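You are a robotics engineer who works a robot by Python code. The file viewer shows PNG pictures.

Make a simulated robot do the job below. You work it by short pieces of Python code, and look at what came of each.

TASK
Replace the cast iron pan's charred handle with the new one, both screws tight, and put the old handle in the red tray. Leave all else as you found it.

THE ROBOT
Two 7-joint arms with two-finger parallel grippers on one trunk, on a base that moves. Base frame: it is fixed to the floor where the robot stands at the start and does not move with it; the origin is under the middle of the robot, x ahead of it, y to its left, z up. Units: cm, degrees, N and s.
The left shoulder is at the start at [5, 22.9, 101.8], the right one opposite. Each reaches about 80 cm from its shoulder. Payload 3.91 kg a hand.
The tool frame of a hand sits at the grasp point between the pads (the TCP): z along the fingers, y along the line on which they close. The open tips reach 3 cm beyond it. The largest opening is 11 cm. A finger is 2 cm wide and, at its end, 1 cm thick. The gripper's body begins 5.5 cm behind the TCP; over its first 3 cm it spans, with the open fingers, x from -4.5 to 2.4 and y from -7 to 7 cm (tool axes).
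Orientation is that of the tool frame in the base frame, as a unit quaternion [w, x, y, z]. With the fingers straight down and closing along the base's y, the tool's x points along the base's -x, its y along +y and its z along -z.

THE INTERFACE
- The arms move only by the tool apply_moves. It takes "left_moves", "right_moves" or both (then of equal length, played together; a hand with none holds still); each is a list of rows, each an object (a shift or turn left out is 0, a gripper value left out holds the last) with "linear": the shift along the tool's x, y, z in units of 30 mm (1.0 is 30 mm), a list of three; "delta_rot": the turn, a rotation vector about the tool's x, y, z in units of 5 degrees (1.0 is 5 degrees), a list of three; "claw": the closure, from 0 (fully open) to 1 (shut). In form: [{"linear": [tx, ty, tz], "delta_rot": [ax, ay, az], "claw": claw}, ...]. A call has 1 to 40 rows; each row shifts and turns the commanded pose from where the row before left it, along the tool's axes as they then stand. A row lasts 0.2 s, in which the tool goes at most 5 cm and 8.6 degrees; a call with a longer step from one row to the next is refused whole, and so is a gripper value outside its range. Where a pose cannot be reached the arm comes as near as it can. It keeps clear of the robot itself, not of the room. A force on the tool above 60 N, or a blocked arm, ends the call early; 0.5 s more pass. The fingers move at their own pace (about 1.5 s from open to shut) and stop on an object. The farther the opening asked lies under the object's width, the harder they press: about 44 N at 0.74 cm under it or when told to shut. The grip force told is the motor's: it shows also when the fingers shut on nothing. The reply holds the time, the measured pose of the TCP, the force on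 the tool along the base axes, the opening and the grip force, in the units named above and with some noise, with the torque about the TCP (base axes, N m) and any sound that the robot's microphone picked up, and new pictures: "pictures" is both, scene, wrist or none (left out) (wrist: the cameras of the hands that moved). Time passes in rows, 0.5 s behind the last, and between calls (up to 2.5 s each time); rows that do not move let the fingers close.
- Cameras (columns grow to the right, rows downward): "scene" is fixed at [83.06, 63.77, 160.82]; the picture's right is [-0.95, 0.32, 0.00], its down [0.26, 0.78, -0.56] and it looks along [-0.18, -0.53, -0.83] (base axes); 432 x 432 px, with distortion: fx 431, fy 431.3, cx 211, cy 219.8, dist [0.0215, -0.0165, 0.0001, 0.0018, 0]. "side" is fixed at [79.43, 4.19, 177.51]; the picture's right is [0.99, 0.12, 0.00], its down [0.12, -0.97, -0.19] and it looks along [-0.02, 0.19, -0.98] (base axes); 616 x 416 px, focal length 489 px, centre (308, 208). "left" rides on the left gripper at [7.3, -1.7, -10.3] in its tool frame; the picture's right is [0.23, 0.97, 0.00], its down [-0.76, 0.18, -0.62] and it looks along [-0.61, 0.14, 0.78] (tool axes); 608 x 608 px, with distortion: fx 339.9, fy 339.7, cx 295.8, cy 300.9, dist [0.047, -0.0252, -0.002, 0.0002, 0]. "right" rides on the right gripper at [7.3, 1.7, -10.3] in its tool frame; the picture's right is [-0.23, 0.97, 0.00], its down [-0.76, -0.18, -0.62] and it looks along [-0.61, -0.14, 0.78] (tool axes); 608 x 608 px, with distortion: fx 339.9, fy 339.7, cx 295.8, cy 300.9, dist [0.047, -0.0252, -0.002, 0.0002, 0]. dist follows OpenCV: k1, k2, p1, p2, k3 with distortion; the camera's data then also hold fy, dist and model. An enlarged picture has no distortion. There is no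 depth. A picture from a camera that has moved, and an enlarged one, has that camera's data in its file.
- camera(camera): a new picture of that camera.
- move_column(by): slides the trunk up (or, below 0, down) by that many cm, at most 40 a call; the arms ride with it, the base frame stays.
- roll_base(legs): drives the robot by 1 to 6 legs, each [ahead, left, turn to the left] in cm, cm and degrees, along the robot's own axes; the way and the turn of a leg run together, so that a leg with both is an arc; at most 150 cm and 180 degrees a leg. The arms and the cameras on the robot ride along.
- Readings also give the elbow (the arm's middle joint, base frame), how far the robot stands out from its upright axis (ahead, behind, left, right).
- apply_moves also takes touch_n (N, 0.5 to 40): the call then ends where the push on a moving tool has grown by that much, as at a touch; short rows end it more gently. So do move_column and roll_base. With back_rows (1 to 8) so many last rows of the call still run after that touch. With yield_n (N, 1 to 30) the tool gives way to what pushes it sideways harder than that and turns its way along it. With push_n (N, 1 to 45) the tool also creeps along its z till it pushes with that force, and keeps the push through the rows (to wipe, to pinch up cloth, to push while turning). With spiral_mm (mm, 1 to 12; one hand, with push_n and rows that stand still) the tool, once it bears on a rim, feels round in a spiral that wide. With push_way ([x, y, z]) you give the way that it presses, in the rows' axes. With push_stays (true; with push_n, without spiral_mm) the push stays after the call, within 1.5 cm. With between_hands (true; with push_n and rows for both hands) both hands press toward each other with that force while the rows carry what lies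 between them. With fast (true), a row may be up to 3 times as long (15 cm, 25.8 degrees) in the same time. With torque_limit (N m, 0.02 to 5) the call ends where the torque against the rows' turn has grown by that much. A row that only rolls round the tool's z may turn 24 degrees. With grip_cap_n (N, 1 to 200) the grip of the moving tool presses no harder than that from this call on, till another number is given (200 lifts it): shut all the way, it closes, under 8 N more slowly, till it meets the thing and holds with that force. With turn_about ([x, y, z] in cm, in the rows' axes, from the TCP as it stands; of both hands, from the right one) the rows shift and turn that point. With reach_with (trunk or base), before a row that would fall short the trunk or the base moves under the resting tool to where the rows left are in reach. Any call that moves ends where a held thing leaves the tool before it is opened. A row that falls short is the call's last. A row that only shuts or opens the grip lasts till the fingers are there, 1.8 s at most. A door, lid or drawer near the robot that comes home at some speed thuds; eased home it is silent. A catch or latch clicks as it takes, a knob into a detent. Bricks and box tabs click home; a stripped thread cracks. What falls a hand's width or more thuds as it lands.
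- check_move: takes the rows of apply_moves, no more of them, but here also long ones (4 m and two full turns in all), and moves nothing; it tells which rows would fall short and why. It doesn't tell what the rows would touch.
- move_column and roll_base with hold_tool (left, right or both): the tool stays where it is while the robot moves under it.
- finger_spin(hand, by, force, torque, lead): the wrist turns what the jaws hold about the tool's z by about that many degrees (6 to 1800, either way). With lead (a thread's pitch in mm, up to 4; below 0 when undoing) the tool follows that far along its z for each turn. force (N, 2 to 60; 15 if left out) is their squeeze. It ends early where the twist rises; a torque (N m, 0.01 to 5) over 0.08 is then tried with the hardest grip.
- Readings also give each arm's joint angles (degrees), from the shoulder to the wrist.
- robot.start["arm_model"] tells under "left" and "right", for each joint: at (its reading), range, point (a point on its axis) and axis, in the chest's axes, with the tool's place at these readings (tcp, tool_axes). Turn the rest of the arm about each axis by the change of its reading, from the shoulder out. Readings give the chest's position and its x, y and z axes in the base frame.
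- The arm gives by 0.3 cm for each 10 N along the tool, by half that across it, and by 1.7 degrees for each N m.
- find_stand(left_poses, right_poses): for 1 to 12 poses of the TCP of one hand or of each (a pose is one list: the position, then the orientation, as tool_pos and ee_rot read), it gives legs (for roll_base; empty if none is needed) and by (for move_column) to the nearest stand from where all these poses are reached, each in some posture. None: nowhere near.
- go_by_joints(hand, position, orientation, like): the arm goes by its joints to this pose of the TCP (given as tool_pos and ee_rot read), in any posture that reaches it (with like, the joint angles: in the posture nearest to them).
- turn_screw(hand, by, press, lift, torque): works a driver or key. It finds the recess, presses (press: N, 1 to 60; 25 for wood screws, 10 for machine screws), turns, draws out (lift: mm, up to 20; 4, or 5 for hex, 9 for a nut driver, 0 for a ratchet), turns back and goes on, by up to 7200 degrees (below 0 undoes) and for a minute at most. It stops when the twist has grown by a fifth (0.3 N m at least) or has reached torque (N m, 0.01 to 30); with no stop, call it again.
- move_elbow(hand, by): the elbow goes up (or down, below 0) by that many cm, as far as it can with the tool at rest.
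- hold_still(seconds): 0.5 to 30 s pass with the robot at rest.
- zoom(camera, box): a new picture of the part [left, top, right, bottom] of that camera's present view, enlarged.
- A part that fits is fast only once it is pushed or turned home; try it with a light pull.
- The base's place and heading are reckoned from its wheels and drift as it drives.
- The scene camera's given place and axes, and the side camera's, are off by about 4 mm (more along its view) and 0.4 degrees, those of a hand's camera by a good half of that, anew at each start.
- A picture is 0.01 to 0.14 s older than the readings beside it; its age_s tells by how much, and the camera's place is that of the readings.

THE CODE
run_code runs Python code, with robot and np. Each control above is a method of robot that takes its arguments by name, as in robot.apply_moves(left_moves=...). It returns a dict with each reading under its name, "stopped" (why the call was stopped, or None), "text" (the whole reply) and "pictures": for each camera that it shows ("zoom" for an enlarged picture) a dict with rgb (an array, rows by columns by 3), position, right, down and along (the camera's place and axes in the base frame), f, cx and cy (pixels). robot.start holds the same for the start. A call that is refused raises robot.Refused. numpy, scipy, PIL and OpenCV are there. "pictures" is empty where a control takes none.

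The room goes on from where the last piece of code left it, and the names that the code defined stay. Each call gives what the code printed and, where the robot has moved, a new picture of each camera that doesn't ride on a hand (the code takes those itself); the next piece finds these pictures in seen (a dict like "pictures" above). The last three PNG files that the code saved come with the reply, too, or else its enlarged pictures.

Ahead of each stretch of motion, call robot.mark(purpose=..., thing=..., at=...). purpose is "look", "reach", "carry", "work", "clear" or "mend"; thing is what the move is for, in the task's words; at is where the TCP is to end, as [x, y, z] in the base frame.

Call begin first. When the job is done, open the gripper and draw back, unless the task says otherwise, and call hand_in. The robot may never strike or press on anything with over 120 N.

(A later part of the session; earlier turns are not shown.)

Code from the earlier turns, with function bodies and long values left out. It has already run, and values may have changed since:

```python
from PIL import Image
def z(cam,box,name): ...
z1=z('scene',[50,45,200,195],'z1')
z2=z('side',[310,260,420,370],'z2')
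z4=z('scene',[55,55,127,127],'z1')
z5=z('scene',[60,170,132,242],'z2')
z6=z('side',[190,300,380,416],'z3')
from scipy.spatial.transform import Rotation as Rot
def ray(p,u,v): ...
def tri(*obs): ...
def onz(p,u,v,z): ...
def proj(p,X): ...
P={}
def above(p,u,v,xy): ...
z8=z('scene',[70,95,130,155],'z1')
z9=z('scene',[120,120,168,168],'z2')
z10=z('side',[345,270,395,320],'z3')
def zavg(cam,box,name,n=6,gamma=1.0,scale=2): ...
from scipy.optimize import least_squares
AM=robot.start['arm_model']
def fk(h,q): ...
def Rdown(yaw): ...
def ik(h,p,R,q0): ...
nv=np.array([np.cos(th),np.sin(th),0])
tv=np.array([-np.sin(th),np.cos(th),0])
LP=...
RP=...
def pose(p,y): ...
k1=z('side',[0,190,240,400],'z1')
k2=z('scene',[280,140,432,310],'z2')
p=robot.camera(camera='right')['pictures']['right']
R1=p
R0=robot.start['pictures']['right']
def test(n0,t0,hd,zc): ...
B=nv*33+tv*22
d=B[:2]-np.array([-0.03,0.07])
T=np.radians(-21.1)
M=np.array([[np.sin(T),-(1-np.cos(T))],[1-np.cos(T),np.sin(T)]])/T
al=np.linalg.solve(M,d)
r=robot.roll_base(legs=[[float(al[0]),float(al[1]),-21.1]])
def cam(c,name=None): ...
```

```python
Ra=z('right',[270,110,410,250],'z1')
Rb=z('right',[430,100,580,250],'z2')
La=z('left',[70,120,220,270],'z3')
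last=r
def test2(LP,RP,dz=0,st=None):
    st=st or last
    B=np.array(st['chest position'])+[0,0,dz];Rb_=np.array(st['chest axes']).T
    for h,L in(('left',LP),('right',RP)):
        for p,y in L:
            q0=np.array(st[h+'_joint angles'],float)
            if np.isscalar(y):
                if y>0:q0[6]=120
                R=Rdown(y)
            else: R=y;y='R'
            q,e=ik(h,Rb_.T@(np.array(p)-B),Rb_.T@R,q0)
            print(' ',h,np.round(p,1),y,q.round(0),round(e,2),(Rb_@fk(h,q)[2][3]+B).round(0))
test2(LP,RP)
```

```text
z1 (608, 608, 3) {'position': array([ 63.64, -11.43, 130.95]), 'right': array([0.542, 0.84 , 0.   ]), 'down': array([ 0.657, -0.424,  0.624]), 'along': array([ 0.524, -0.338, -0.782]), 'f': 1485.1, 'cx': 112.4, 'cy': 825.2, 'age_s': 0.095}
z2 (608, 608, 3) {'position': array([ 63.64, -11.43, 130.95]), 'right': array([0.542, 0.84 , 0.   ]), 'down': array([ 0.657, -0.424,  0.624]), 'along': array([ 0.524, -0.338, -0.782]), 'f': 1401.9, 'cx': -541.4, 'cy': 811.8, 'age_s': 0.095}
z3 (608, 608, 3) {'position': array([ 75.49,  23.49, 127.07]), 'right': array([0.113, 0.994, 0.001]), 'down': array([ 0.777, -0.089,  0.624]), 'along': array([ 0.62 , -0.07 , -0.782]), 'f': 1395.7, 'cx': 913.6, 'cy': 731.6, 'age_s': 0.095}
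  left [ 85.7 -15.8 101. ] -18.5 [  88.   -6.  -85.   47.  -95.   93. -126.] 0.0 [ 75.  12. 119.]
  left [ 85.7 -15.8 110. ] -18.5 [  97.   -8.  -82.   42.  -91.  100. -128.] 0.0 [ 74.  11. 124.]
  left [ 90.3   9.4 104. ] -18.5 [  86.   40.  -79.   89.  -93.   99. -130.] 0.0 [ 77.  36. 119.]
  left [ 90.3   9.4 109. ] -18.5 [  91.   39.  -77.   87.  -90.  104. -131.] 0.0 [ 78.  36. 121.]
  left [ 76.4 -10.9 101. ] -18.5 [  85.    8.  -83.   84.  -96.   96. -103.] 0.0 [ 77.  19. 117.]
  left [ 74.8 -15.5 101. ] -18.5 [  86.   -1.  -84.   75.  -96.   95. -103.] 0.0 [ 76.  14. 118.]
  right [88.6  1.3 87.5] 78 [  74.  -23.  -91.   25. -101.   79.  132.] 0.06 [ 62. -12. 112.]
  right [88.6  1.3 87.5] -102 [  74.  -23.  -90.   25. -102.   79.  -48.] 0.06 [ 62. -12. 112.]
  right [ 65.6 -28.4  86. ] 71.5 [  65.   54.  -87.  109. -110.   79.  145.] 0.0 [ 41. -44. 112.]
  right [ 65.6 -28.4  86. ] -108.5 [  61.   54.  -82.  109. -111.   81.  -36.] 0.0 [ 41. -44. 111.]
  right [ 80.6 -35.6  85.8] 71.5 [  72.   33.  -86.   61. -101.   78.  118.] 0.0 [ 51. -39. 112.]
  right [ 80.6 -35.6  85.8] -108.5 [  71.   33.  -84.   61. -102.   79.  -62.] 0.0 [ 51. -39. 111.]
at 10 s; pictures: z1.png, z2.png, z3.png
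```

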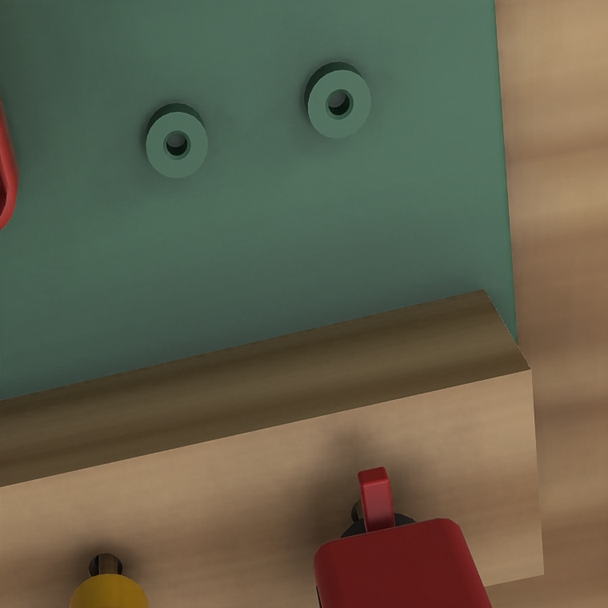

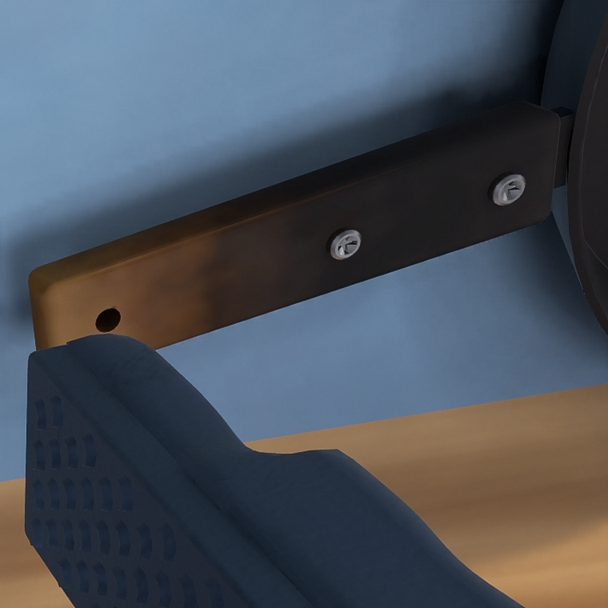

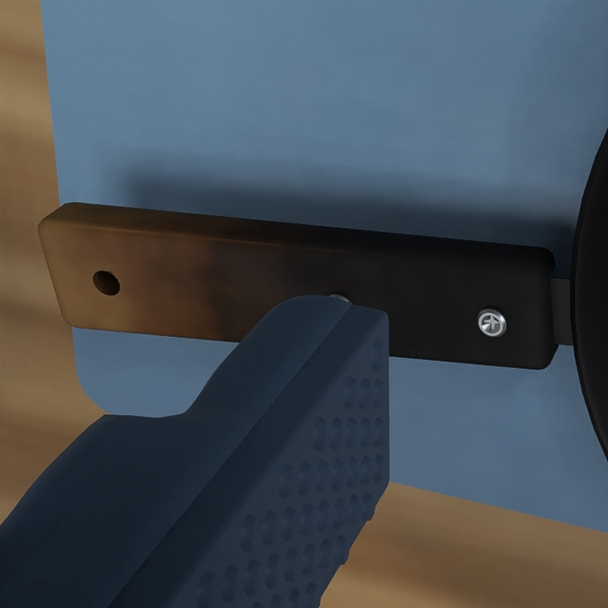

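```python
print('sA',tri((Rb,510,190),(La,491,323.5)),P['sA'])
print('hang',tri((Rb,108,320),(La,106.5,283)),P['hang'])
print('sB',onz(Rb,346,245,87.0),P['sB'],'sA',onz(Rb,510,190,87.0),onz(La,491,323.5,87.0))
print('cups',onz(Ra,339.5,104,83.38),P['cup1'],onz(Ra,177,145,83.38),P['cup2'])
Rc=z('right',[320,210,430,320],'z1')
Rd=z('right',[160,200,270,310],'z2')
Re=z('right',[90,50,290,250],'z3')
```

```text
sA (array([90.672,  8.869, 86.226]), [0.005, 0.005]) [90.325  9.35  87.016]
hang (array([88.271, -2.404, 85.774]), [0.018, 0.018]) [87.916 -1.855 86.747]
sB [89.234  4.101 87.   ] [89.382  4.883 87.021] sA [90.21   8.517 87.   ] [90.379  9.148 87.   ]
cups [ 76.277 -11.585  83.38 ] [ 76.394 -10.909  83.362] [ 74.642 -16.207  83.38 ] [ 74.798 -15.543  83.4  ]
z1 (608, 608, 3) {'position': array([ 63.64, -11.43, 130.95]), 'right': array([0.542, 0.84 , 0.   ]), 'down': array([ 0.657, -0.424,  0.624]), 'along': array([ 0.524, -0.338, -0.782]), 'f': 1885.4, 'cx': -132.7, 'cy': 501.7, 'age_s': 0.095}
z2 (608, 608, 3) {'position': array([ 63.64, -11.43, 130.95]), 'right': array([0.542, 0.84 , 0.   ]), 'down': array([ 0.657, -0.424,  0.624]), 'along': array([ 0.524, -0.338, -0.782]), 'f': 1886.9, 'cx': 749.7, 'cy': 557.0, 'age_s': 0.095}
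z3 (608, 608, 3) {'position': array([ 63.64, -11.43, 130.95]), 'right': array([0.542, 0.84 , 0.   ]), 'down': array([ 0.657, -0.424,  0.624]), 'along': array([ 0.524, -0.338, -0.782]), 'f': 1048.1, 'cx': 625.5, 'cy': 759.6, 'age_s': 0.095}
at 10 s; pictures: z1.png, z2.png, z3.png
```

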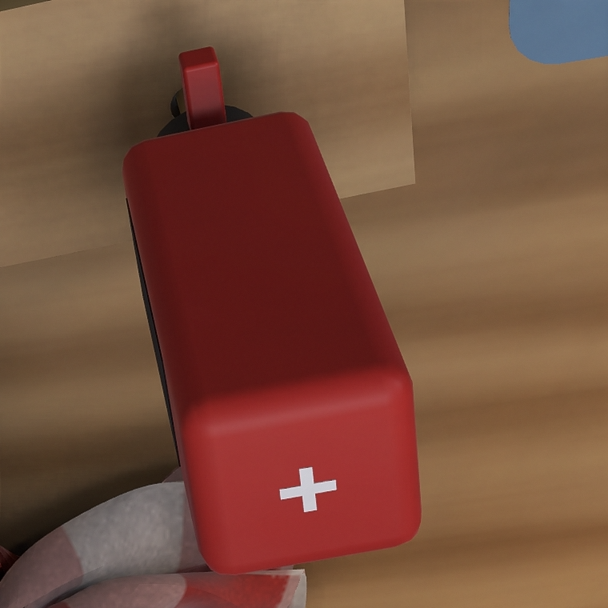

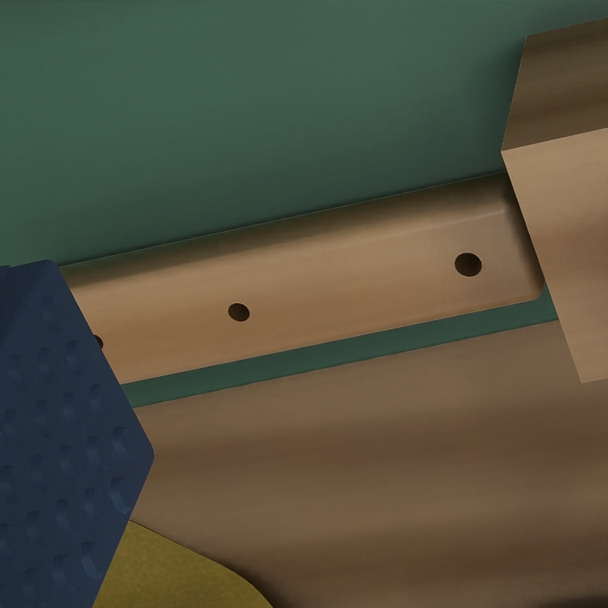

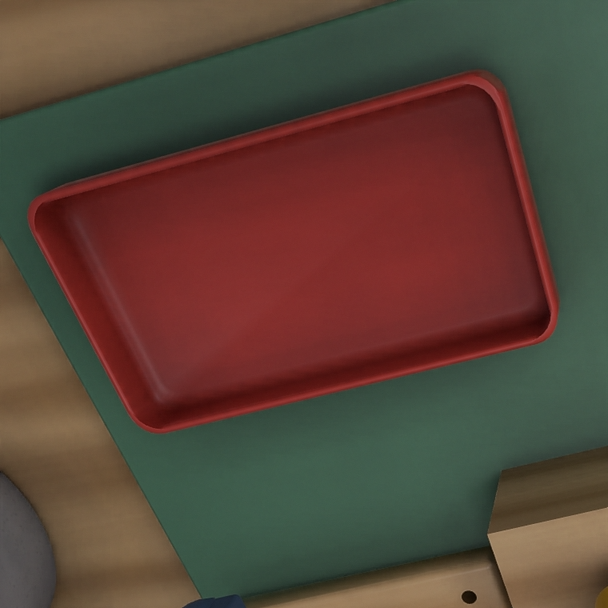

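```python
from scipy.spatial.transform import Slerp
OFF=np.array([0.35,-0.5,-0.7])
def sh(p,off=None):
    q=dict(p);q['position']=np.array(p['position'])+(OFF if off is None else off);return q
Etop,e=tri((sh(z4),128.5,118),(Rc,308,489.5));print('Etop',Etop,e)
print('newB',tri((sh(z4),297,156.5),(Rd,238.5,312)))
a_=onz(Rc,215,574,Etop[2]-.2);b_=onz(Rc,408,543,Etop[2]-.2);print('drv yaw',np.degrees(np.arctan2(*(b_-a_)[[1,0]]))-90)
a_=onz(Ra,0,487,88.3);b_=onz(Ra,530,370,88.3);print('blk yaw',np.degrees(np.arctan2(*(b_-a_)[[1,0]]))-90)
ph=np.radians(-19.2);mv=np.array([np.cos(ph),np.sin(ph),0]);sv=np.array([-np.sin(ph),np.cos(ph),0]);zv=np.array([0,0,1.])
def msz(m,s,z):return mv*m+sv*s+zv*z
def tomsz(p):return np.array([p@mv,p@sv,p[2]])
def q2R(q):return Rot.from_quat([q[1],q[2],q[3],q[0]]).as_matrix()
def cur(h,st=None):
    st=st or last;return np.array(st[h+'_tool_pos'],float),q2R(st[h+'_ee_rot'])
def dense(p0,R0,wps,blend=3.0):
    # wps: list of (pos,R); corners are rounded
    Ps=[np.array(p0,float)]+[np.array(w[0],float) for w in wps];Rs=[R0]+[w[1] for w in wps]
    L=[max(np.linalg.norm(Ps[i+1]-Ps[i]),np.degrees(Rot.from_matrix(Rs[i].T@Rs[i+1]).magnitude())*0.5,1e-3) for i in range(len(wps))]
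    S=np.r_[0,np.cumsum(L)];n=max(int(S[-1]/0.05),20);u=np.linspace(0,S[-1],n)
    X=np.stack([np.interp(u,S,[p[k] for p in Ps]) for k in range(3)],1)
    for i in range(1,len(Ps)-1):
        b=min(blend,L[i-1]*.5,L[i]*.5);k=np.abs(u-S[i])<b;t=((u[k]-S[i]+b)/(2*b))[:,None]
        A=Ps[i]+(Ps[i-1]-Ps[i])*b/L[i-1];C=Ps[i]+(Ps[i+1]-Ps[i])*b/L[i]
        X[k]=(1-t)**2*A+2*t*(1-t)*Ps[i]+t**2*C
    return u,X,Slerp(S,Rot.from_matrix(np.array(Rs)))
def prof(n):
    if n<=2:return np.arange(1,n+1)/n
    k=min(3,(n-1)//2);v=np.ones(n)
    for i in range(k):v[i]=v[-1-i]=(i+1)/(k+1)
    return np.cumsum(v)/v.sum()
def nrows(Ltot,step):
    n=1
    while np.diff(np.r_[0,prof(n)]).max()*Ltot>step:n+=1
    return n
def torows(p0,R0,poses,claw=None):
    rows=[];p,R=p0,R0
    for i,(pn,Rn) in enumerate(poses):
        row={'linear':[float(x) for x in R.T@(pn-p)/3.0],'delta_rot':[float(x) for x in np.degrees(Rot.from_matrix(R.T@Rn).as_rotvec())/5]}
        if claw is not None:row['claw']=float(claw)
        rows.append(row);p,R=pn,Rn
    return rows
def plan(h,wps,step=3.6,claw=None,blend=3.0,n=None,start=None):
    p0,R0=start or cur(h);u,X,sl=dense(p0,R0,wps,blend);n=n or nrows(u[-1],step)
    us=np.clip(prof(n)*u[-1],0,u[-1]*(1-1e-12))
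    poses=[(np.array([np.interp(x,u,X[:,k]) for k in range(3)]),sl(x).as_matrix()) for x in us]
    return torows(p0,R0,poses,claw)
def brief(r):
    print('\n'.join(l for l in r['text'].split('\n') if not l.startswith(('stands out','chest axes','trunk travel'))))
def go(left=None,right=None,**kw):
    global last
    if left and right:
        n=max(len(left),len(right));left=left+[{}]*(n-len(left));right=right+[{}]*(n-len(right))
    a={}
    if left:a['left_moves']=left
    if right:a['right_moves']=right
    last=robot.apply_moves(**a,**kw);brief(last);return last
def Rside(al):
    a=np.radians(al);zz=sv*np.cos(a)-zv*np.sin(a);xx=sv*np.sin(a)+zv*np.cos(a);return np.c_[xx,np.cross(zz,xx),zz]
print('driver',tomsz(Etop))
RS=(msz(74,-4,96),Rside(15))
rr=plan('right',[RS],step=3.9);print(len(rr));print(robot.check_move(right_moves=rr)['text'])
ll=plan('left',[(Etop*[1,1,0]+[0,0,113],Rdown(-19.2)),(Etop*[1,1,0]+[0,0,109.5],Rdown(-19.2))],claw=0.27);print(len(ll))
n=max(len(ll),len(rr));print(robot.check_move(left_moves=[{}]*(n-len(ll))+ll,right_moves=rr+[{}]*(n-len(rr)))['text'])
r2=torows(*cur('right'),[RS,(np.array([89.1,1.4,95]),Rdown(-102)),(np.array([89.1,1.4,87.2]),Rdown(-102))]);c=robot.check_move(right_moves=r2);print(c)
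test2([],[(RS[0],RS[1]),([89.1,1.4,87.2],-102),([89.1,1.4,93],-102)])
```

```text
Etop [ 85.962 -16.215 103.756] [0.047, 0.047]
newB (array([ 79.846, -39.716,  83.239]), [0.077, 0.077])
drv yaw -20.617108288861473
blk yaw -19.56769372861139
driver [ 86.513  12.957 103.756]
18
every row is in reach
15
every row is in reach
{'stopped': None, 'text': 'right hand would fall short: row 3 (row 3: joint 2 at its end (1 is at the shoulder); short by 0.9 cm and 0.0 degrees; the last pose is in reach with the trunk moved by -5.0 cm; with reach_with the robot looks for a place from which the rows are in reach)', 'right hand would fall short': 'row 3 (row 3: joint 2 at its end (1 is at the shoulder); short by 0.9 cm and 0.0 degrees; the last pose is in reach with the trunk moved by -5.0 cm; with reach_with the robot looks for a place from which the rows are in reach)', 'pictures': {}}
  right [ 68.6 -28.1  96. ] R [  50.   65.  -70.   88.  -25.   64. -103.] 0.0 [ 34. -45. 111.]
  right [89.1  1.4 87.2] -102 [  74.  -23.  -90.   25. -102.   79.  -49.] 0.52 [ 62. -12. 112.]
  right [89.1  1.4 93. ] -102 [ 81. -22. -90.  30. -98.  84. -46.] 0.0 [ 63. -13. 115.]
at 10 s; pictures: scene, side
```

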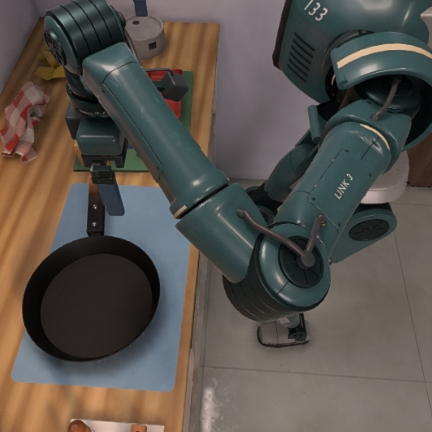

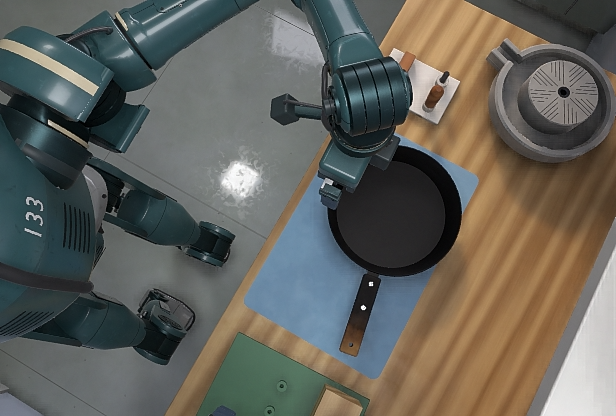

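```python
ll=plan('left',[(Etop*[1,1,0]+[0,0,113],Rdown(-19.6)),(Etop*[1,1,0]+[0,0,108.5],Rdown(-19.6))],claw=0.36,n=18)
robot.mark(purpose='reach',thing='electric screwdriver',at=[float(Etop[0]),float(Etop[1]),99.2])
go(left=[{}]*2+ll,right=rr)
L3=cam('left');R3=cam('right')
```

```text
t: 14.0
left_tool_pos: [85.89, -16.11, 108.39]
left_ee_rot: [0.0, 0.17, 0.985, -0.001]
left_wrist_force: [0.4, -0.4, -0.8]
left_moment: [0.01, 0.05, 0.0]
left_opening: 7.0
left_grip_force: 0.1
left_joint angles: [99.5, -8.4, -92.4, 41.5, -81.0, 94.5, -129.9]
left_elbow: [73.59, 11.18, 124.85]
right_tool_pos: [68.44, -28.13, 95.9]
right_ee_rot: [-0.353, 0.646, 0.459, 0.497]
right_wrist_force: [-0.1, 0.2, 0.2]
right_moment: [0.03, -0.01, 0.03]
right_opening: 11.0
right_grip_force: 0.0
right_joint angles: [47.4, 64.6, -67.6, 88.6, -26.0, 64.5, -102.0]
right_elbow: [33.83, -45.34, 110.39]
left joints allow a turn about the tool's z of: [40.0, -300.0]
right joints allow a turn about the tool's z of: [300.0, -80.0]
robot x, y, heading: [35.31, 7.38, -19.7]
chest position: [35.15, 7.5, 119.81]
stops so far: 1
at 14 s; pictures: scene, side, left.png, right.png
```

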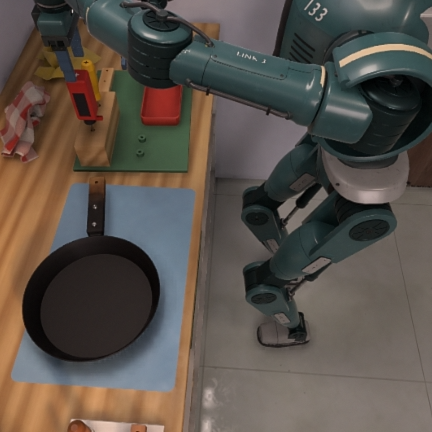

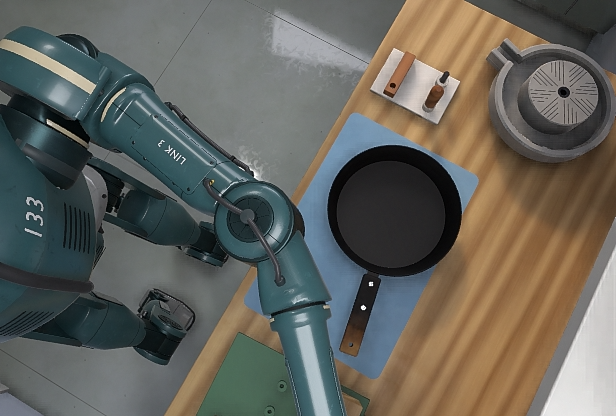

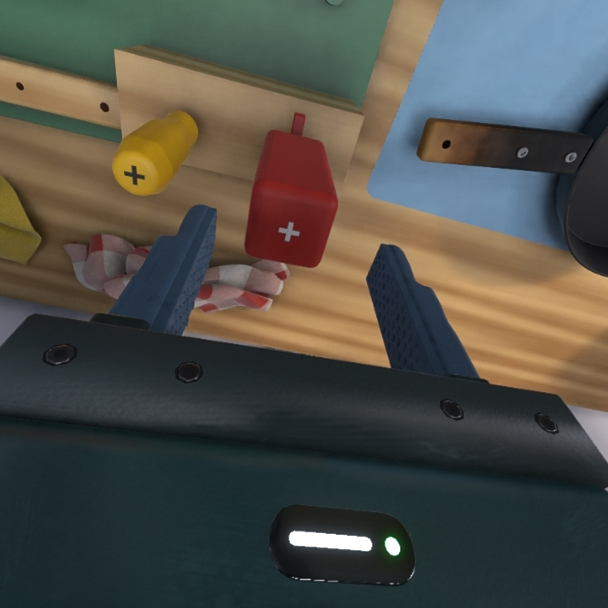

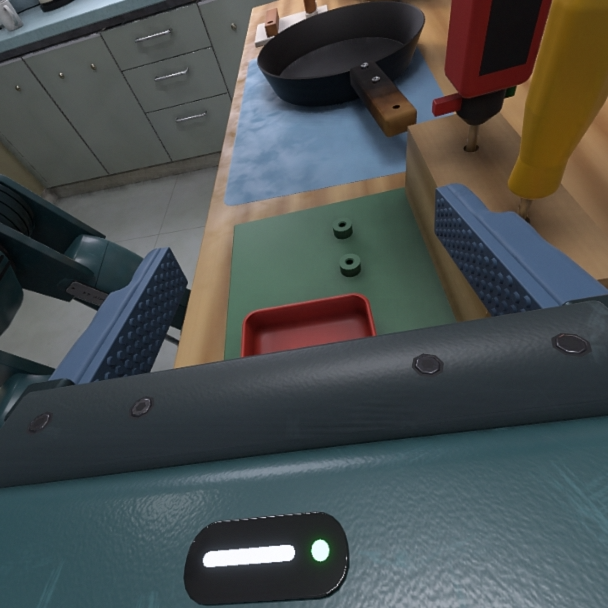

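```python
def Z(camn,box,name=None,gamma=1.0):
    p=dict(robot.zoom(camera=camn,box=[int(round(x)) for x in box])['pictures']['zoom']);p['cam']=camn
    if name:Image.fromarray((255*(p['rgb']/255.)**gamma).astype(np.uint8)).save(name+'.png')
    return p
L3a=Z('left',[200,100,380,280],'z1');L3b=Z('left',[420,70,600,250],'z2',.8);R3a=Z('right',[410,50,540,180],'z3',.8)
```

```text
at 14 s; pictures: z1.png, z2.png, z3.png
```

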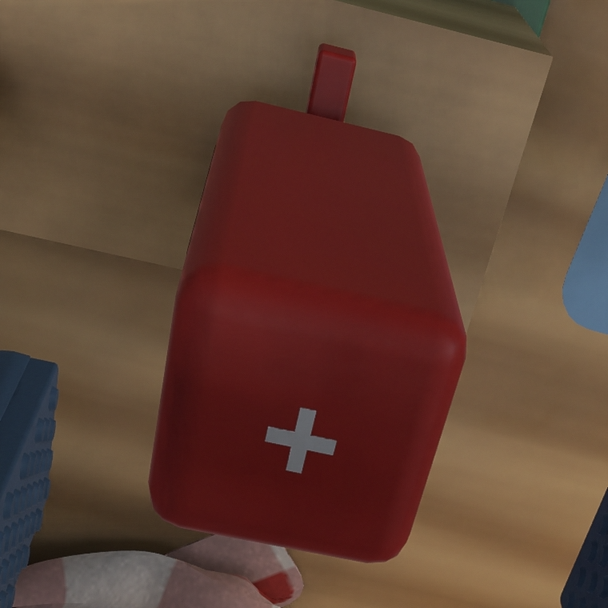

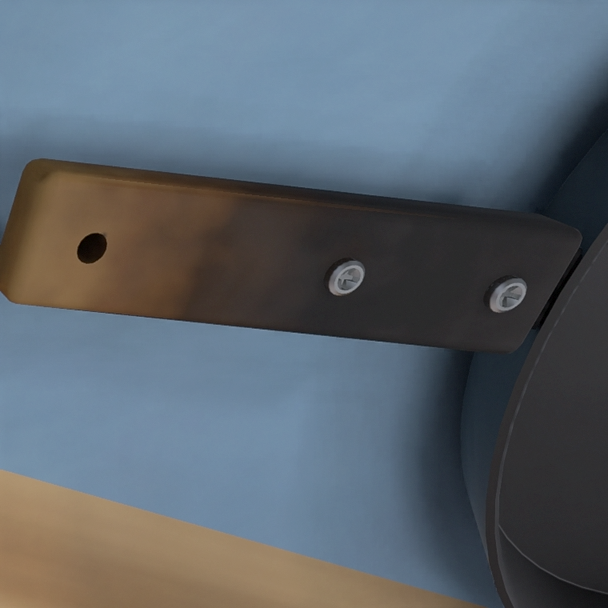

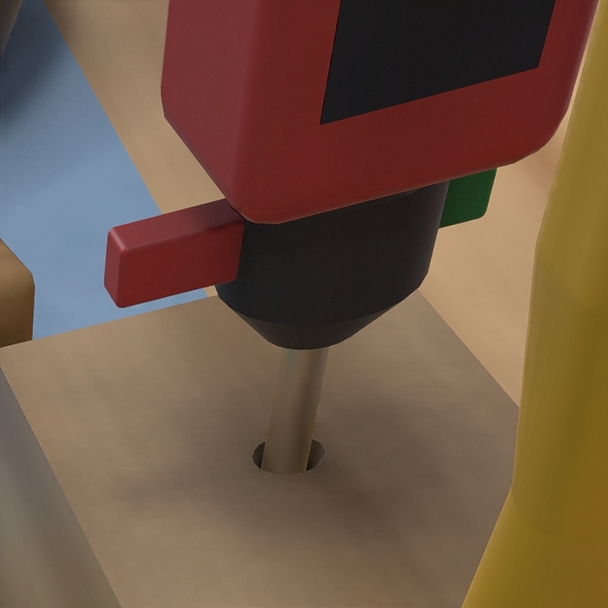

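```python
R3b=Z('right',[330,40,432,142],'z1',.7);R3c=Z('right',[295,195,397,297],'z2');L3c=Z('left',[0,30,170,200],'z3')
```

```text
at 14 s; pictures: z1.png, z2.png, z3.png
```

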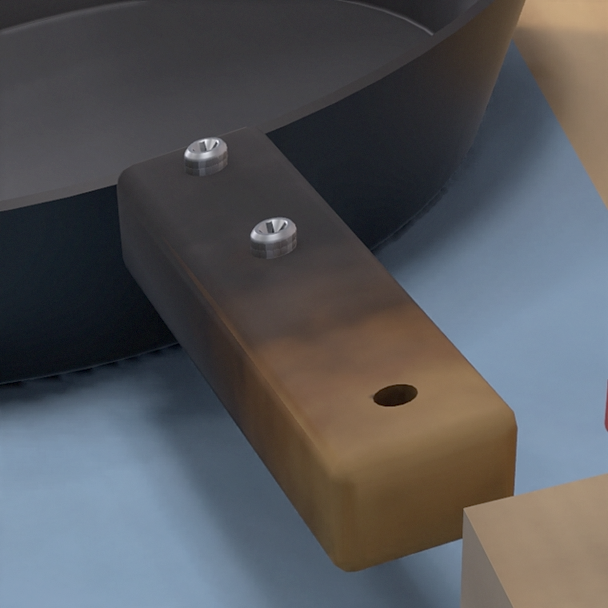

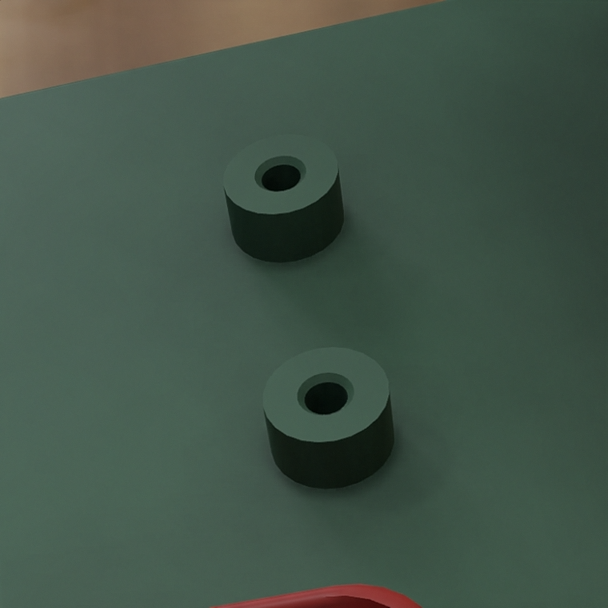

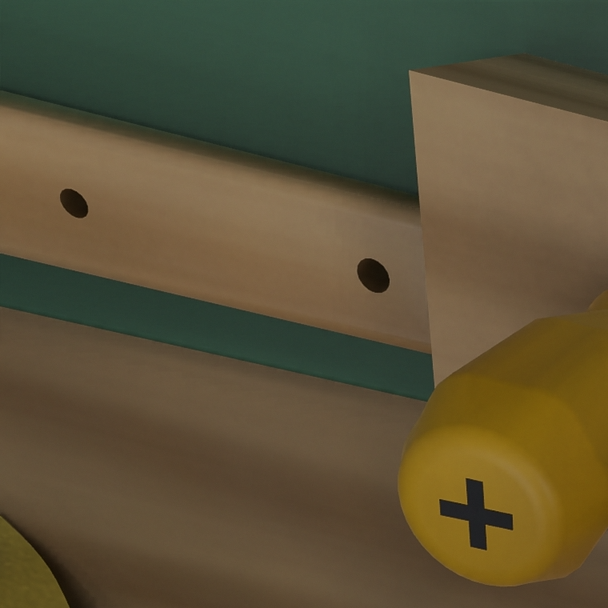

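```python
OBS=[]
def add(p,camn,view,sig=1.0,**pts):
    for k,(u,v) in pts.items():OBS.append((k,p,camn,view,u,v,sig))
add(z2,'side','D0',sA=(331,90.3),sB=(302,181),hang=(256,321))
add(z10,'side','D0',sig=2,sA=(317.5,116),sB=(252.5,314.5))
add(z6,'side','D0',cup1=(297.5,319.5),cup2=(258,402.5),mat1=(158,144),blk2=(559,391),blk1=(441,329))
add(z5,'scene','S0',sig=1.5,sA=(204,323),sB=(208.5,216.5),hang=(218.5,72.5))
add(z9,'scene','S0',sig=1.5,cup1=(178,284),cup2=(197,153))
add(z1,'scene','S0',mat1=(396,359))
add(z8,'scene','S0',sig=1.5,blk1=(246.5,370),blk2=(29.5,368),hE=(164,252))
add(z4,'scene','S0',sig=1.5,Etop=(128.5,118),Ytop=(186,44),nA=(312.5,93.5),nB=(297,156.5),blk3=(361,220))
add(Ra,'right','R2',cup1=(339.5,104),cup2=(177,145),blk1=(530,370),blk2=(543,574))
add(Rb,'right','R2',sA=(510.5,190),sB=(346.5,245),hang=(108,320))
add(Rc,'right','R2',Etop=(308,489.5))
add(Rd,'right','R2',nB=(238.5,312),nH=(468,264.5),blk3=(501,151))
add(La,'left','L2',sA=(491,323.5),hang=(106.5,283))
add(L3a,'left','L3',Etop=(301,440.5),blk1=(552,57))
add(L3b,'left','L3',sA=(509.5,295),sB=(348,277.5),hang=(92,248))
add(L3c,'left','L3',nB=(74,203),nH=(373.5,275.5),blk3=(409,70),Ytop=(476.5,514.5))
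add(R3a,'right','R3',hE=(288.5,455))
add(R3b,'right','R3',sA=(205.5,146.5),sB=(273.5,227),hang=(395.5,395),blk1=(463,508))
add(R3c,'right','R3',cup1=(281,173.5),cup2=(326,394))
CAMS=['left','right','scene','side'];CAL={c:np.zeros(6) for c in CAMS};VIEW={};W={}
def corr(p,c,v=None):
    R=np.c_[p['right'],p['down'],p['along']];U,_,Vt=np.linalg.svd(R);R=U@Vt
    pos=np.array(p['position'])+R@c[:3];R=R@Rot.from_rotvec(np.radians(c[3:])).as_matrix()
    if v is not None: pos=pos+v[:3];R=Rot.from_rotvec(np.radians(v[3:])).as_matrix()@R
    q=dict(p);q.update(position=pos,right=R[:,0],down=R[:,1],along=R[:,2]);return q
def ba(verbose=True):
    names=sorted({o[0] for o in OBS});names=[n for n in names if len({o[3] for o in OBS if o[0]==n})>1]
    ob=[o for o in OBS if o[0] in names];views=sorted({o[3] for o in ob if o[2] in('left','right')})
    X0=[tri(*[(o[1],o[4],o[5]) for o in ob if o[0]==n])[0] for n in names]
    x0=np.r_[np.zeros(24+6*len(views)),np.ravel(X0)]
    sg=np.r_[[.2]*3,[.2]*3,[.2]*3,[.2]*3,[1.]*3,[.6]*3,[1.]*3,[.6]*3,np.tile([.06]*3+[.06]*3,len(views))]
    def f(x):
        C=dict(zip(CAMS,x[:24].reshape(4,6)));V=dict(zip(views,x[24:len(sg)].reshape(-1,6)));X=dict(zip(names,x[len(sg):].reshape(-1,3)))
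        cache={};res=[]
        for k,p,c,v,u,w,s in ob:
            if id(p) not in cache:cache[id(p)]=corr(p,C[c],V.get(v))
            res.append((proj(cache[id(p)],X[k])-[u,w])/s)
        return np.r_[np.ravel(res),x[:len(sg)]/sg]
    s=least_squares(f,x0,loss='soft_l1',f_scale=2);x=s.x
    cov=np.linalg.inv(s.jac.T@s.jac);sd=np.sqrt(np.diag(cov))
    CAL.update(zip(CAMS,x[:24].reshape(4,6)));VIEW.update(zip(views,x[24:len(sg)].reshape(-1,6)));W.update(zip(names,x[len(sg):].reshape(-1,3)))
    if verbose:
        print('cost',s.cost,len(ob))
        for c in CAMS:print(c,CAL[c])
        for n,d in zip(names,sd[len(sg):].reshape(-1,3)):print(n,W[n],'msz',tomsz(W[n]),'sd',d.round(2))
        r=s.fun[:2*len(ob)].reshape(-1,2)
        for o,e in zip(ob,r):
            if np.linalg.norm(e)>1.8:print('  big',o[0],o[3],e)
ba()
def C(p,view=None):return corr(p,CAL[p['cam']],VIEW.get(view))
def onplane(p,u,v,X,n):
    o,d=ray(p,u,v);return o+d*((np.array(X)-o)@n)/(d@n)
q=C(R3a,'R3')
for nm,(u,v),ds in [('red top',(118,232),-.3),('red bot',(118,307),-.3),('green bot',(486,215),-.3),('body bot L',(262,223),-1.9),('body bot R',(540,158),-1.9),('collar bot',(305,343),0),('shaft',(285,462),0)]:
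    print(nm,tomsz(onplane(q,u,v,W['hE']+ds*sv,sv)))
q=C(L3a,'L3')
a_=onz(q,180,527,W['Etop'][2]-.1);b_=onz(q,375,562,W['Etop'][2]-.1);print('drv yaw',np.degrees(np.arctan2(*(b_-a_)[[1,0]]))-90)
a_=onz(q,245,101,93.2);b_=onz(q,400,136,93.2);print('drv yaw',np.degrees(np.arctan2(*(b_-a_)[[1,0]]))-90,tomsz(a_),tomsz(b_))
```

```text
cost 9.104898747399936 52
left [-0.019  0.206 -0.17  -0.233 -0.091  0.146]
right [-0.114  0.161  0.361 -0.154  0.044 -0.058]
scene [-0.505  0.073 -0.218 -0.175 -0.088  0.292]
side [ 0.661  0.557 -0.247 -0.142 -0.17   0.087]
Etop [ 86.169 -16.494 103.816] msz [ 86.801  12.762 103.816] sd [0.15 0.08 0.15]
Ytop [ 83.589 -24.336 100.831] msz [ 86.943   4.507 100.831] sd [0.15 0.12 0.18]
blk1 [ 84.813 -10.482  88.15 ] msz [83.543 17.993 88.15 ] sd [0.14 0.09 0.14]
blk2 [ 91.396 -12.815  88.146] msz [90.527 17.955 88.146] sd [0.15 0.09 0.15]
blk3 [ 78.495 -28.39   88.17 ] msz [83.465 -0.996 88.17 ] sd [0.14 0.11 0.2 ]
cup1 [ 76.899 -11.918  82.217] msz [76.541 14.035 82.217] sd [0.13 0.09 0.15]
cup2 [ 75.237 -16.64   82.21 ] msz [76.524  9.029 82.21 ] sd [0.13 0.09 0.16]
hE [ 86.381 -16.604  88.154] msz [87.037 12.728 88.154] sd [0.15 0.09 0.14]
hang [88.568 -2.716 85.651] msz [84.534 26.562 85.651] sd [0.15 0.1  0.14]
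mat1 [67.302 -3.343 81.104] msz [64.658 18.976 81.104] sd [0.14 0.13 0.24]
nB [ 80.081 -39.824  83.371] msz [ 88.723 -11.273  83.371] sd [0.15 0.2  0.28]
nH [ 82.457 -33.226  83.356] msz [88.798 -4.26  83.356] sd [0.16 0.16 0.28]
sA [91.033  8.609 86.014] msz [83.138 38.067 86.014] sd [0.15 0.11 0.14]
sB [90.047  4.106 86.029] msz [83.688 33.491 86.029] sd [0.15 0.11 0.14]
red top [83.797 12.428 92.677]
red bot [83.902 12.428 91.557]
green bot [89.097 12.428 91.58 ]
body bot L [85.183 10.828 93.148]
body bot R [88.728 10.828 93.089]
collar bot [86.956 12.728 90.069]
shaft [87.002 12.728 88.038]
drv yaw -18.72442660483445
drv yaw -18.517024208872257 [84.948 11.044 93.2  ] [84.909 14.316 93.2  ]
at 14 s; pictures: none, as the robot has not moved
```

```python
Rg=Rot.from_rotvec(-sv*np.radians(0.7)).as_matrix()@Rdown(-18.9);print(Rg[:,2]@mv)
Pg=msz(86.86,12.75,99.2)
rows=plan('left',[(Pg+[0,0,5],Rg),(Pg,Rg)],step=2.2)
go(left=rows+[{'claw':1.0}])
GRASP=cur('left')
L4=cam('left');R4a=Z('right',[410,50,540,180],'z3',.8)
```

```text
0.012217000835247167
t: 17.1
left_tool_pos: [86.24, -16.48, 99.16]
left_ee_rot: [0.005, 0.162, 0.987, 0.0]
left_wrist_force: [-0.5, -1.6, 0.1]
left_moment: [-0.06, 0.03, 0.03]
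left_opening: 4.16
left_grip_force: 43.9
left_joint angles: [90.7, -8.9, -96.3, 41.3, -85.1, 86.0, -129.0]
left_elbow: [73.9, 10.83, 119.96]
right_tool_pos: [68.44, -28.12, 95.9]
right_ee_rot: [-0.353, 0.647, 0.459, 0.496]
right_wrist_force: [-0.8, -0.3, 0.1]
right_moment: [-0.01, 0.0, 0.01]
right_opening: 11.0
right_grip_force: 0.1
right_joint angles: [47.4, 64.6, -67.6, 88.6, -26.1, 64.5, -102.0]
right_elbow: [33.83, -45.34, 110.39]
left joints allow a turn about the tool's z of: [40.0, -300.0]
robot x, y, heading: [35.31, 7.38, -19.7]
chest position: [35.15, 7.5, 119.81]
stops so far: 1
at 17 s; pictures: scene, side, left.png, z3.png
```

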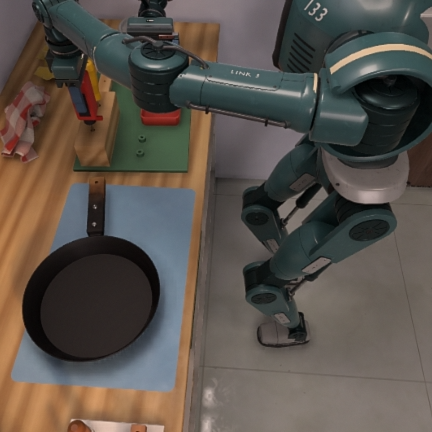

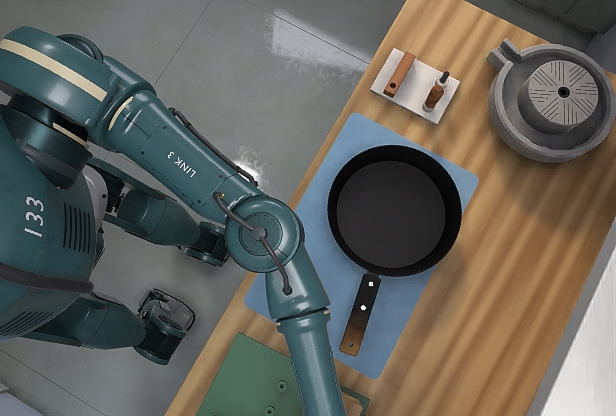

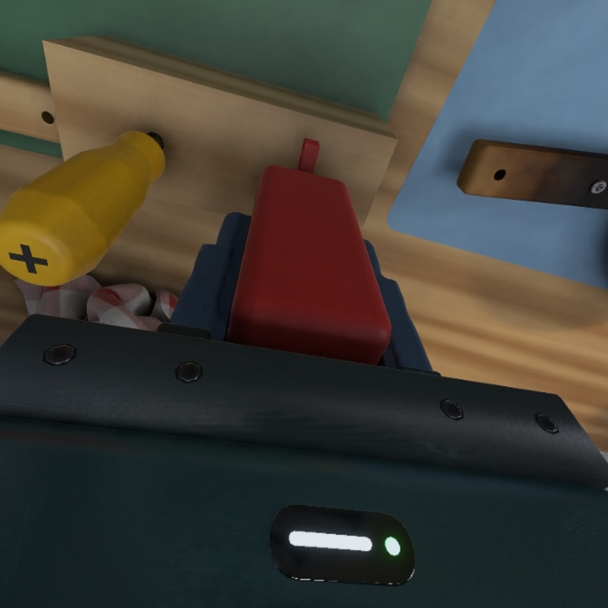

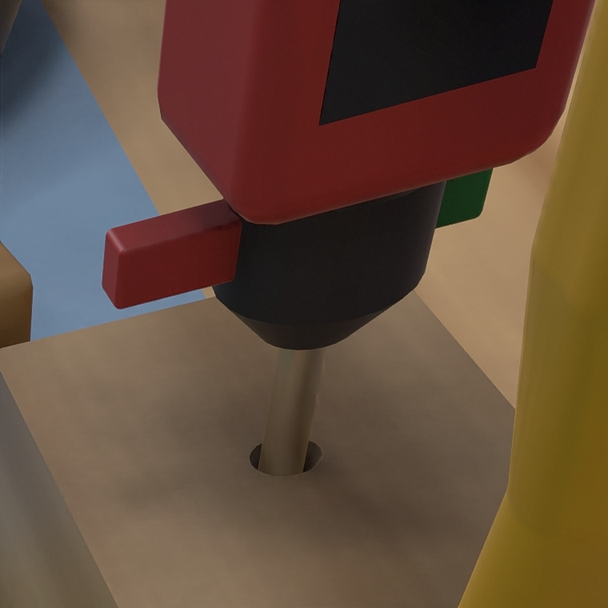

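```python
L4b=Z('left',[448,100,608,260]);L4c=Z('left',[0,20,260,280])
RL=Rdown(-19.2)
pB=W['sB']*[1,1,0]
robot.mark(purpose='carry',thing='electric screwdriver',at=[float(pB[0]),float(pB[1]),103.0])
rows=plan('left',[(GRASP[0]+[0,0,11],GRASP[1]),(pB+[0,0,109],RL),(pB+[0,0,105.5],RL)],step=3.0,blend=3.0)
go(left=rows)
L5=cam('left');R5=cam('right');L5a=Z('left',[255,90,365,200],'z1',.7)
```

```text
t: 20.5
left_tool_pos: [90.15, 4.09, 105.53]
left_ee_rot: [0.002, 0.167, 0.986, 0.0]
left_wrist_force: [0.6, -0.3, -3.5]
left_moment: [-0.04, 0.0, -0.03]
left_opening: 4.16
left_grip_force: 44.1
left_joint angles: [98.1, 31.1, -93.7, 81.9, -83.5, 91.4, -128.9]
left_elbow: [78.07, 31.48, 123.91]
right_tool_pos: [68.46, -28.12, 95.89]
right_ee_rot: [-0.353, 0.647, 0.459, 0.496]
right_wrist_force: [-0.4, -0.6, 0.1]
right_moment: [-0.01, 0.01, -0.01]
right_opening: 11.0
right_grip_force: 0.0
right_joint angles: [47.4, 64.5, -67.7, 88.5, -26.1, 64.6, -102.0]
right_elbow: [33.83, -45.34, 110.39]
left joints allow a turn about the tool's z of: [40.0, -300.0]
robot x, y, heading: [35.31, 7.38, -19.7]
chest position: [35.18, 7.5, 119.87]
stops so far: 1
at 21 s; pictures: scene, side, left.png, right.png, z1.png
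```

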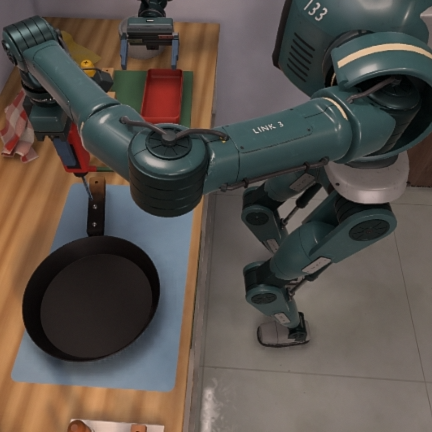

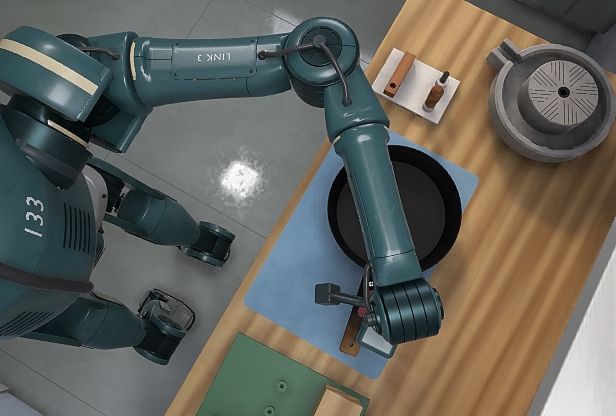

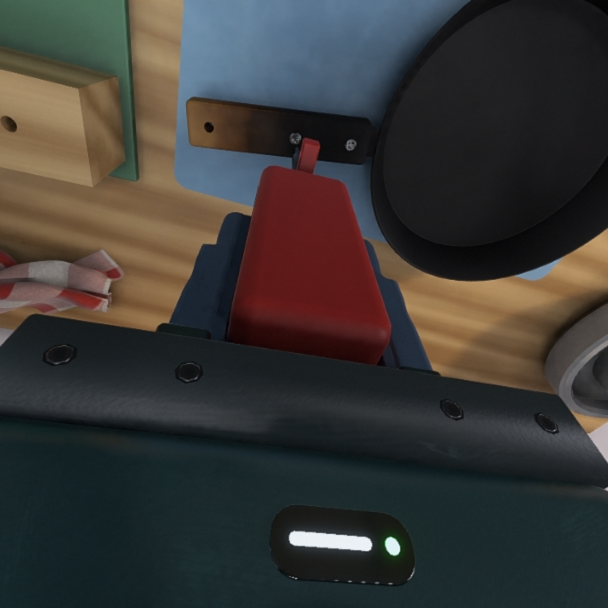

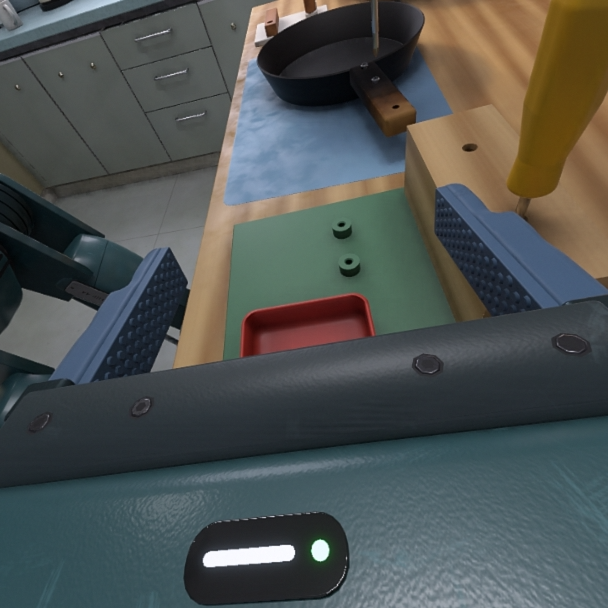

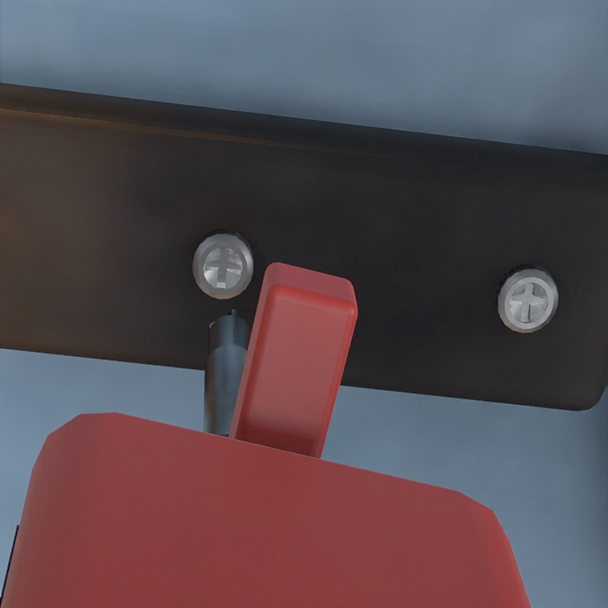

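```python
R5a=Z('right',[345,30,405,90],'z1',.7);S5a=Z('scene',[74,188,114,228],'z2',.5);L5b=Z('left',[278,125,318,165],'z3',.6)
```

```text
at 21 s; pictures: z1.png, z2.png, z3.png
```

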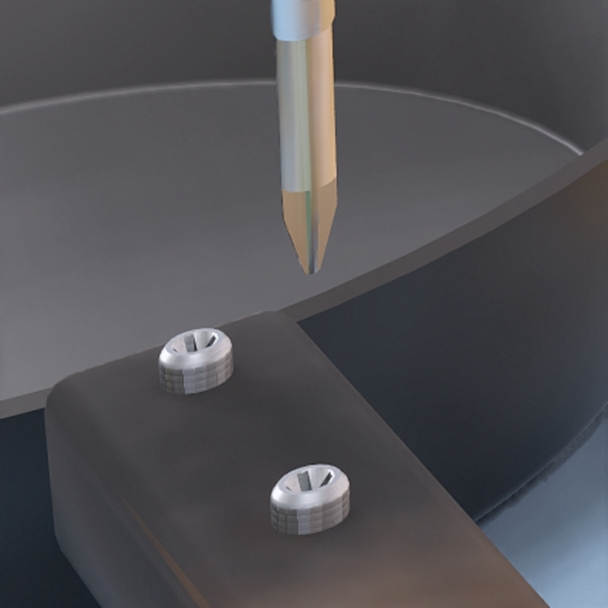

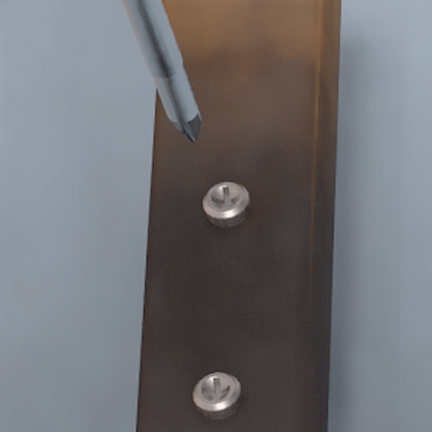

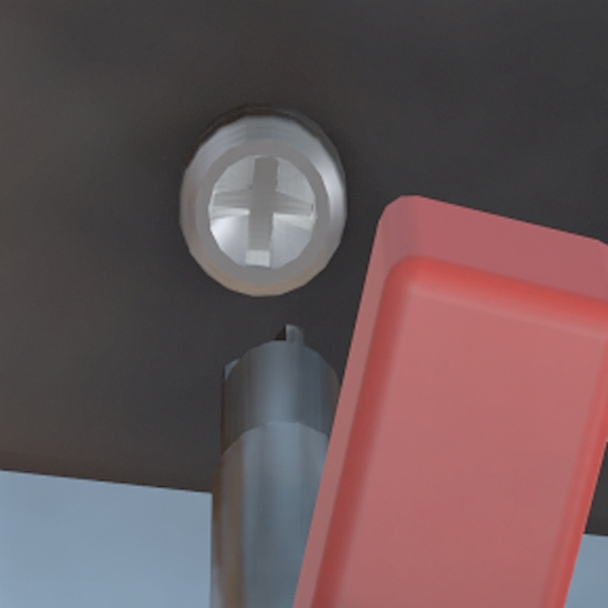

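```python
add(R5a,'right','R5',sig=1.5,sA=(195,342),sB=(309.5,479),tip5=(311,272.5))
add(S5a,'scene','S0',sig=1.5,sA=(215,388),sB=(225.5,198),tip5=(194,141))
add(L5a,'left','L5',sA=(528,301.5),sB=(222,268.5))
ba()
p,R=cur('left');TIP=R.T@(W['tip5']-p);print('TIP',TIP,'rel',tomsz(W['tip5']-W['sB']))
print(proj(C(L5b,'L5'),W['tip5']),proj(C(L5b,'L5'),W['tip5']+[0,0,.8]),proj(C(L5b,'L5'),W['sB']))
```

```text
cost 11.259883614017117 60
left [-0.036  0.222 -0.161 -0.243 -0.073  0.16 ]
right [-0.103  0.175  0.353 -0.153  0.062 -0.051]
scene [-0.465  0.008 -0.301 -0.225 -0.102  0.25 ]
side [ 0.693  0.498 -0.313 -0.147 -0.171  0.089]
Etop [ 86.196 -16.482 103.816] msz [ 86.822  12.782 103.816] sd [0.15 0.08 0.15]
Ytop [ 83.618 -24.332 100.819] msz [ 86.969   4.52  100.819] sd [0.14 0.11 0.18]
blk1 [ 84.84  -10.458  88.141] msz [83.56  18.025 88.141] sd [0.13 0.08 0.13]
blk2 [ 91.428 -12.792  88.135] msz [90.55  17.988 88.135] sd [0.15 0.09 0.15]
blk3 [ 78.522 -28.385  88.141] msz [83.489 -0.983 88.141] sd [0.13 0.11 0.19]
cup1 [ 76.918 -11.894  82.2  ] msz [76.551 14.063 82.2  ] sd [0.13 0.09 0.15]
cup2 [ 75.256 -16.62   82.191] msz [76.536  9.054 82.191] sd [0.13 0.09 0.15]
hE [ 86.412 -16.584  88.142] msz [87.06  12.757 88.142] sd [0.14 0.09 0.14]
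hang [88.598 -2.685 85.641] msz [84.553 26.602 85.641] sd [0.14 0.09 0.13]
mat1 [67.315 -3.308 81.113] msz [64.659 19.014 81.113] sd [0.14 0.12 0.23]
nB [ 80.114 -39.836  83.322] msz [ 88.759 -11.273  83.322] sd [0.15 0.19 0.27]
nH [ 82.492 -33.226  83.315] msz [88.83  -4.249 83.315] sd [0.15 0.15 0.28]
sA [91.061  8.646 86.011] msz [83.153 38.112 86.011] sd [0.14 0.11 0.13]
sB [90.088  4.155 86.014] msz [83.711 33.551 86.014] sd [0.14 0.1  0.13]
tip5 [90.253  4.262 88.1  ] msz [83.831 33.706 88.1  ] sd [0.14 0.1  0.13]
TIP [ 0.029  0.185 17.43 ] rel [0.12  0.155 2.086]
[284.481 353.342] [285.081 399.876] [259.881 211.441]
at 21 s; pictures: none, as the robot has not moved
```

```python
TIP=np.array([0.03,0.17,17.43])
def tcp_for(tip,R=None):
    R=RL if R is None else R;return np.array(tip)-R@TIP
def tipnow():
    p,R=cur('left');return p+R@TIP
tg=tcp_for(W['sB']+[0,0,0.6])
robot.mark(purpose='reach',thing='outer handle screw',at=[float(x) for x in tg])
go(left=plan('left',[(tg,RL)],step=0.8))
print(tomsz(tipnow()-W['sB']))
R6a=Z('right',[345,40,405,100],'z1',.7);S6a=Z('scene',[74,188,114,228],'z2',.5);L6b=Z('left',[278,125,318,165],'z3',.6)
```

```text
t: 21.3
left_tool_pos: [90.2, 3.91, 104.11]
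left_ee_rot: [0.0, 0.17, 0.985, 0.002]
left_wrist_force: [-0.7, -0.5, -3.7]
left_moment: [-0.02, 0.04, 0.0]
left_opening: 4.16
left_grip_force: 44.1
left_joint angles: [96.6, 30.8, -94.2, 81.9, -84.3, 90.1, -129.0]
left_elbow: [78.11, 31.54, 123.1]
right_tool_pos: [68.47, -28.13, 95.89]
right_ee_rot: [-0.353, 0.647, 0.459, 0.496]
right_wrist_force: [-0.9, 0.2, 0.0]
right_moment: [0.01, -0.02, -0.01]
right_opening: 11.0
right_grip_force: 0.1
right_joint angles: [47.4, 64.5, -67.7, 88.5, -26.1, 64.6, -102.0]
right_elbow: [34.03, -45.21, 110.22]
left joints allow a turn about the tool's z of: [40.0, -300.0]
robot x, y, heading: [35.31, 7.38, -19.7]
chest position: [35.18, 7.5, 119.87]
stops so far: 1
[0.146 0.044 0.667]
at 21 s; pictures: scene, side, z1.png, z2.png, z3.png
```

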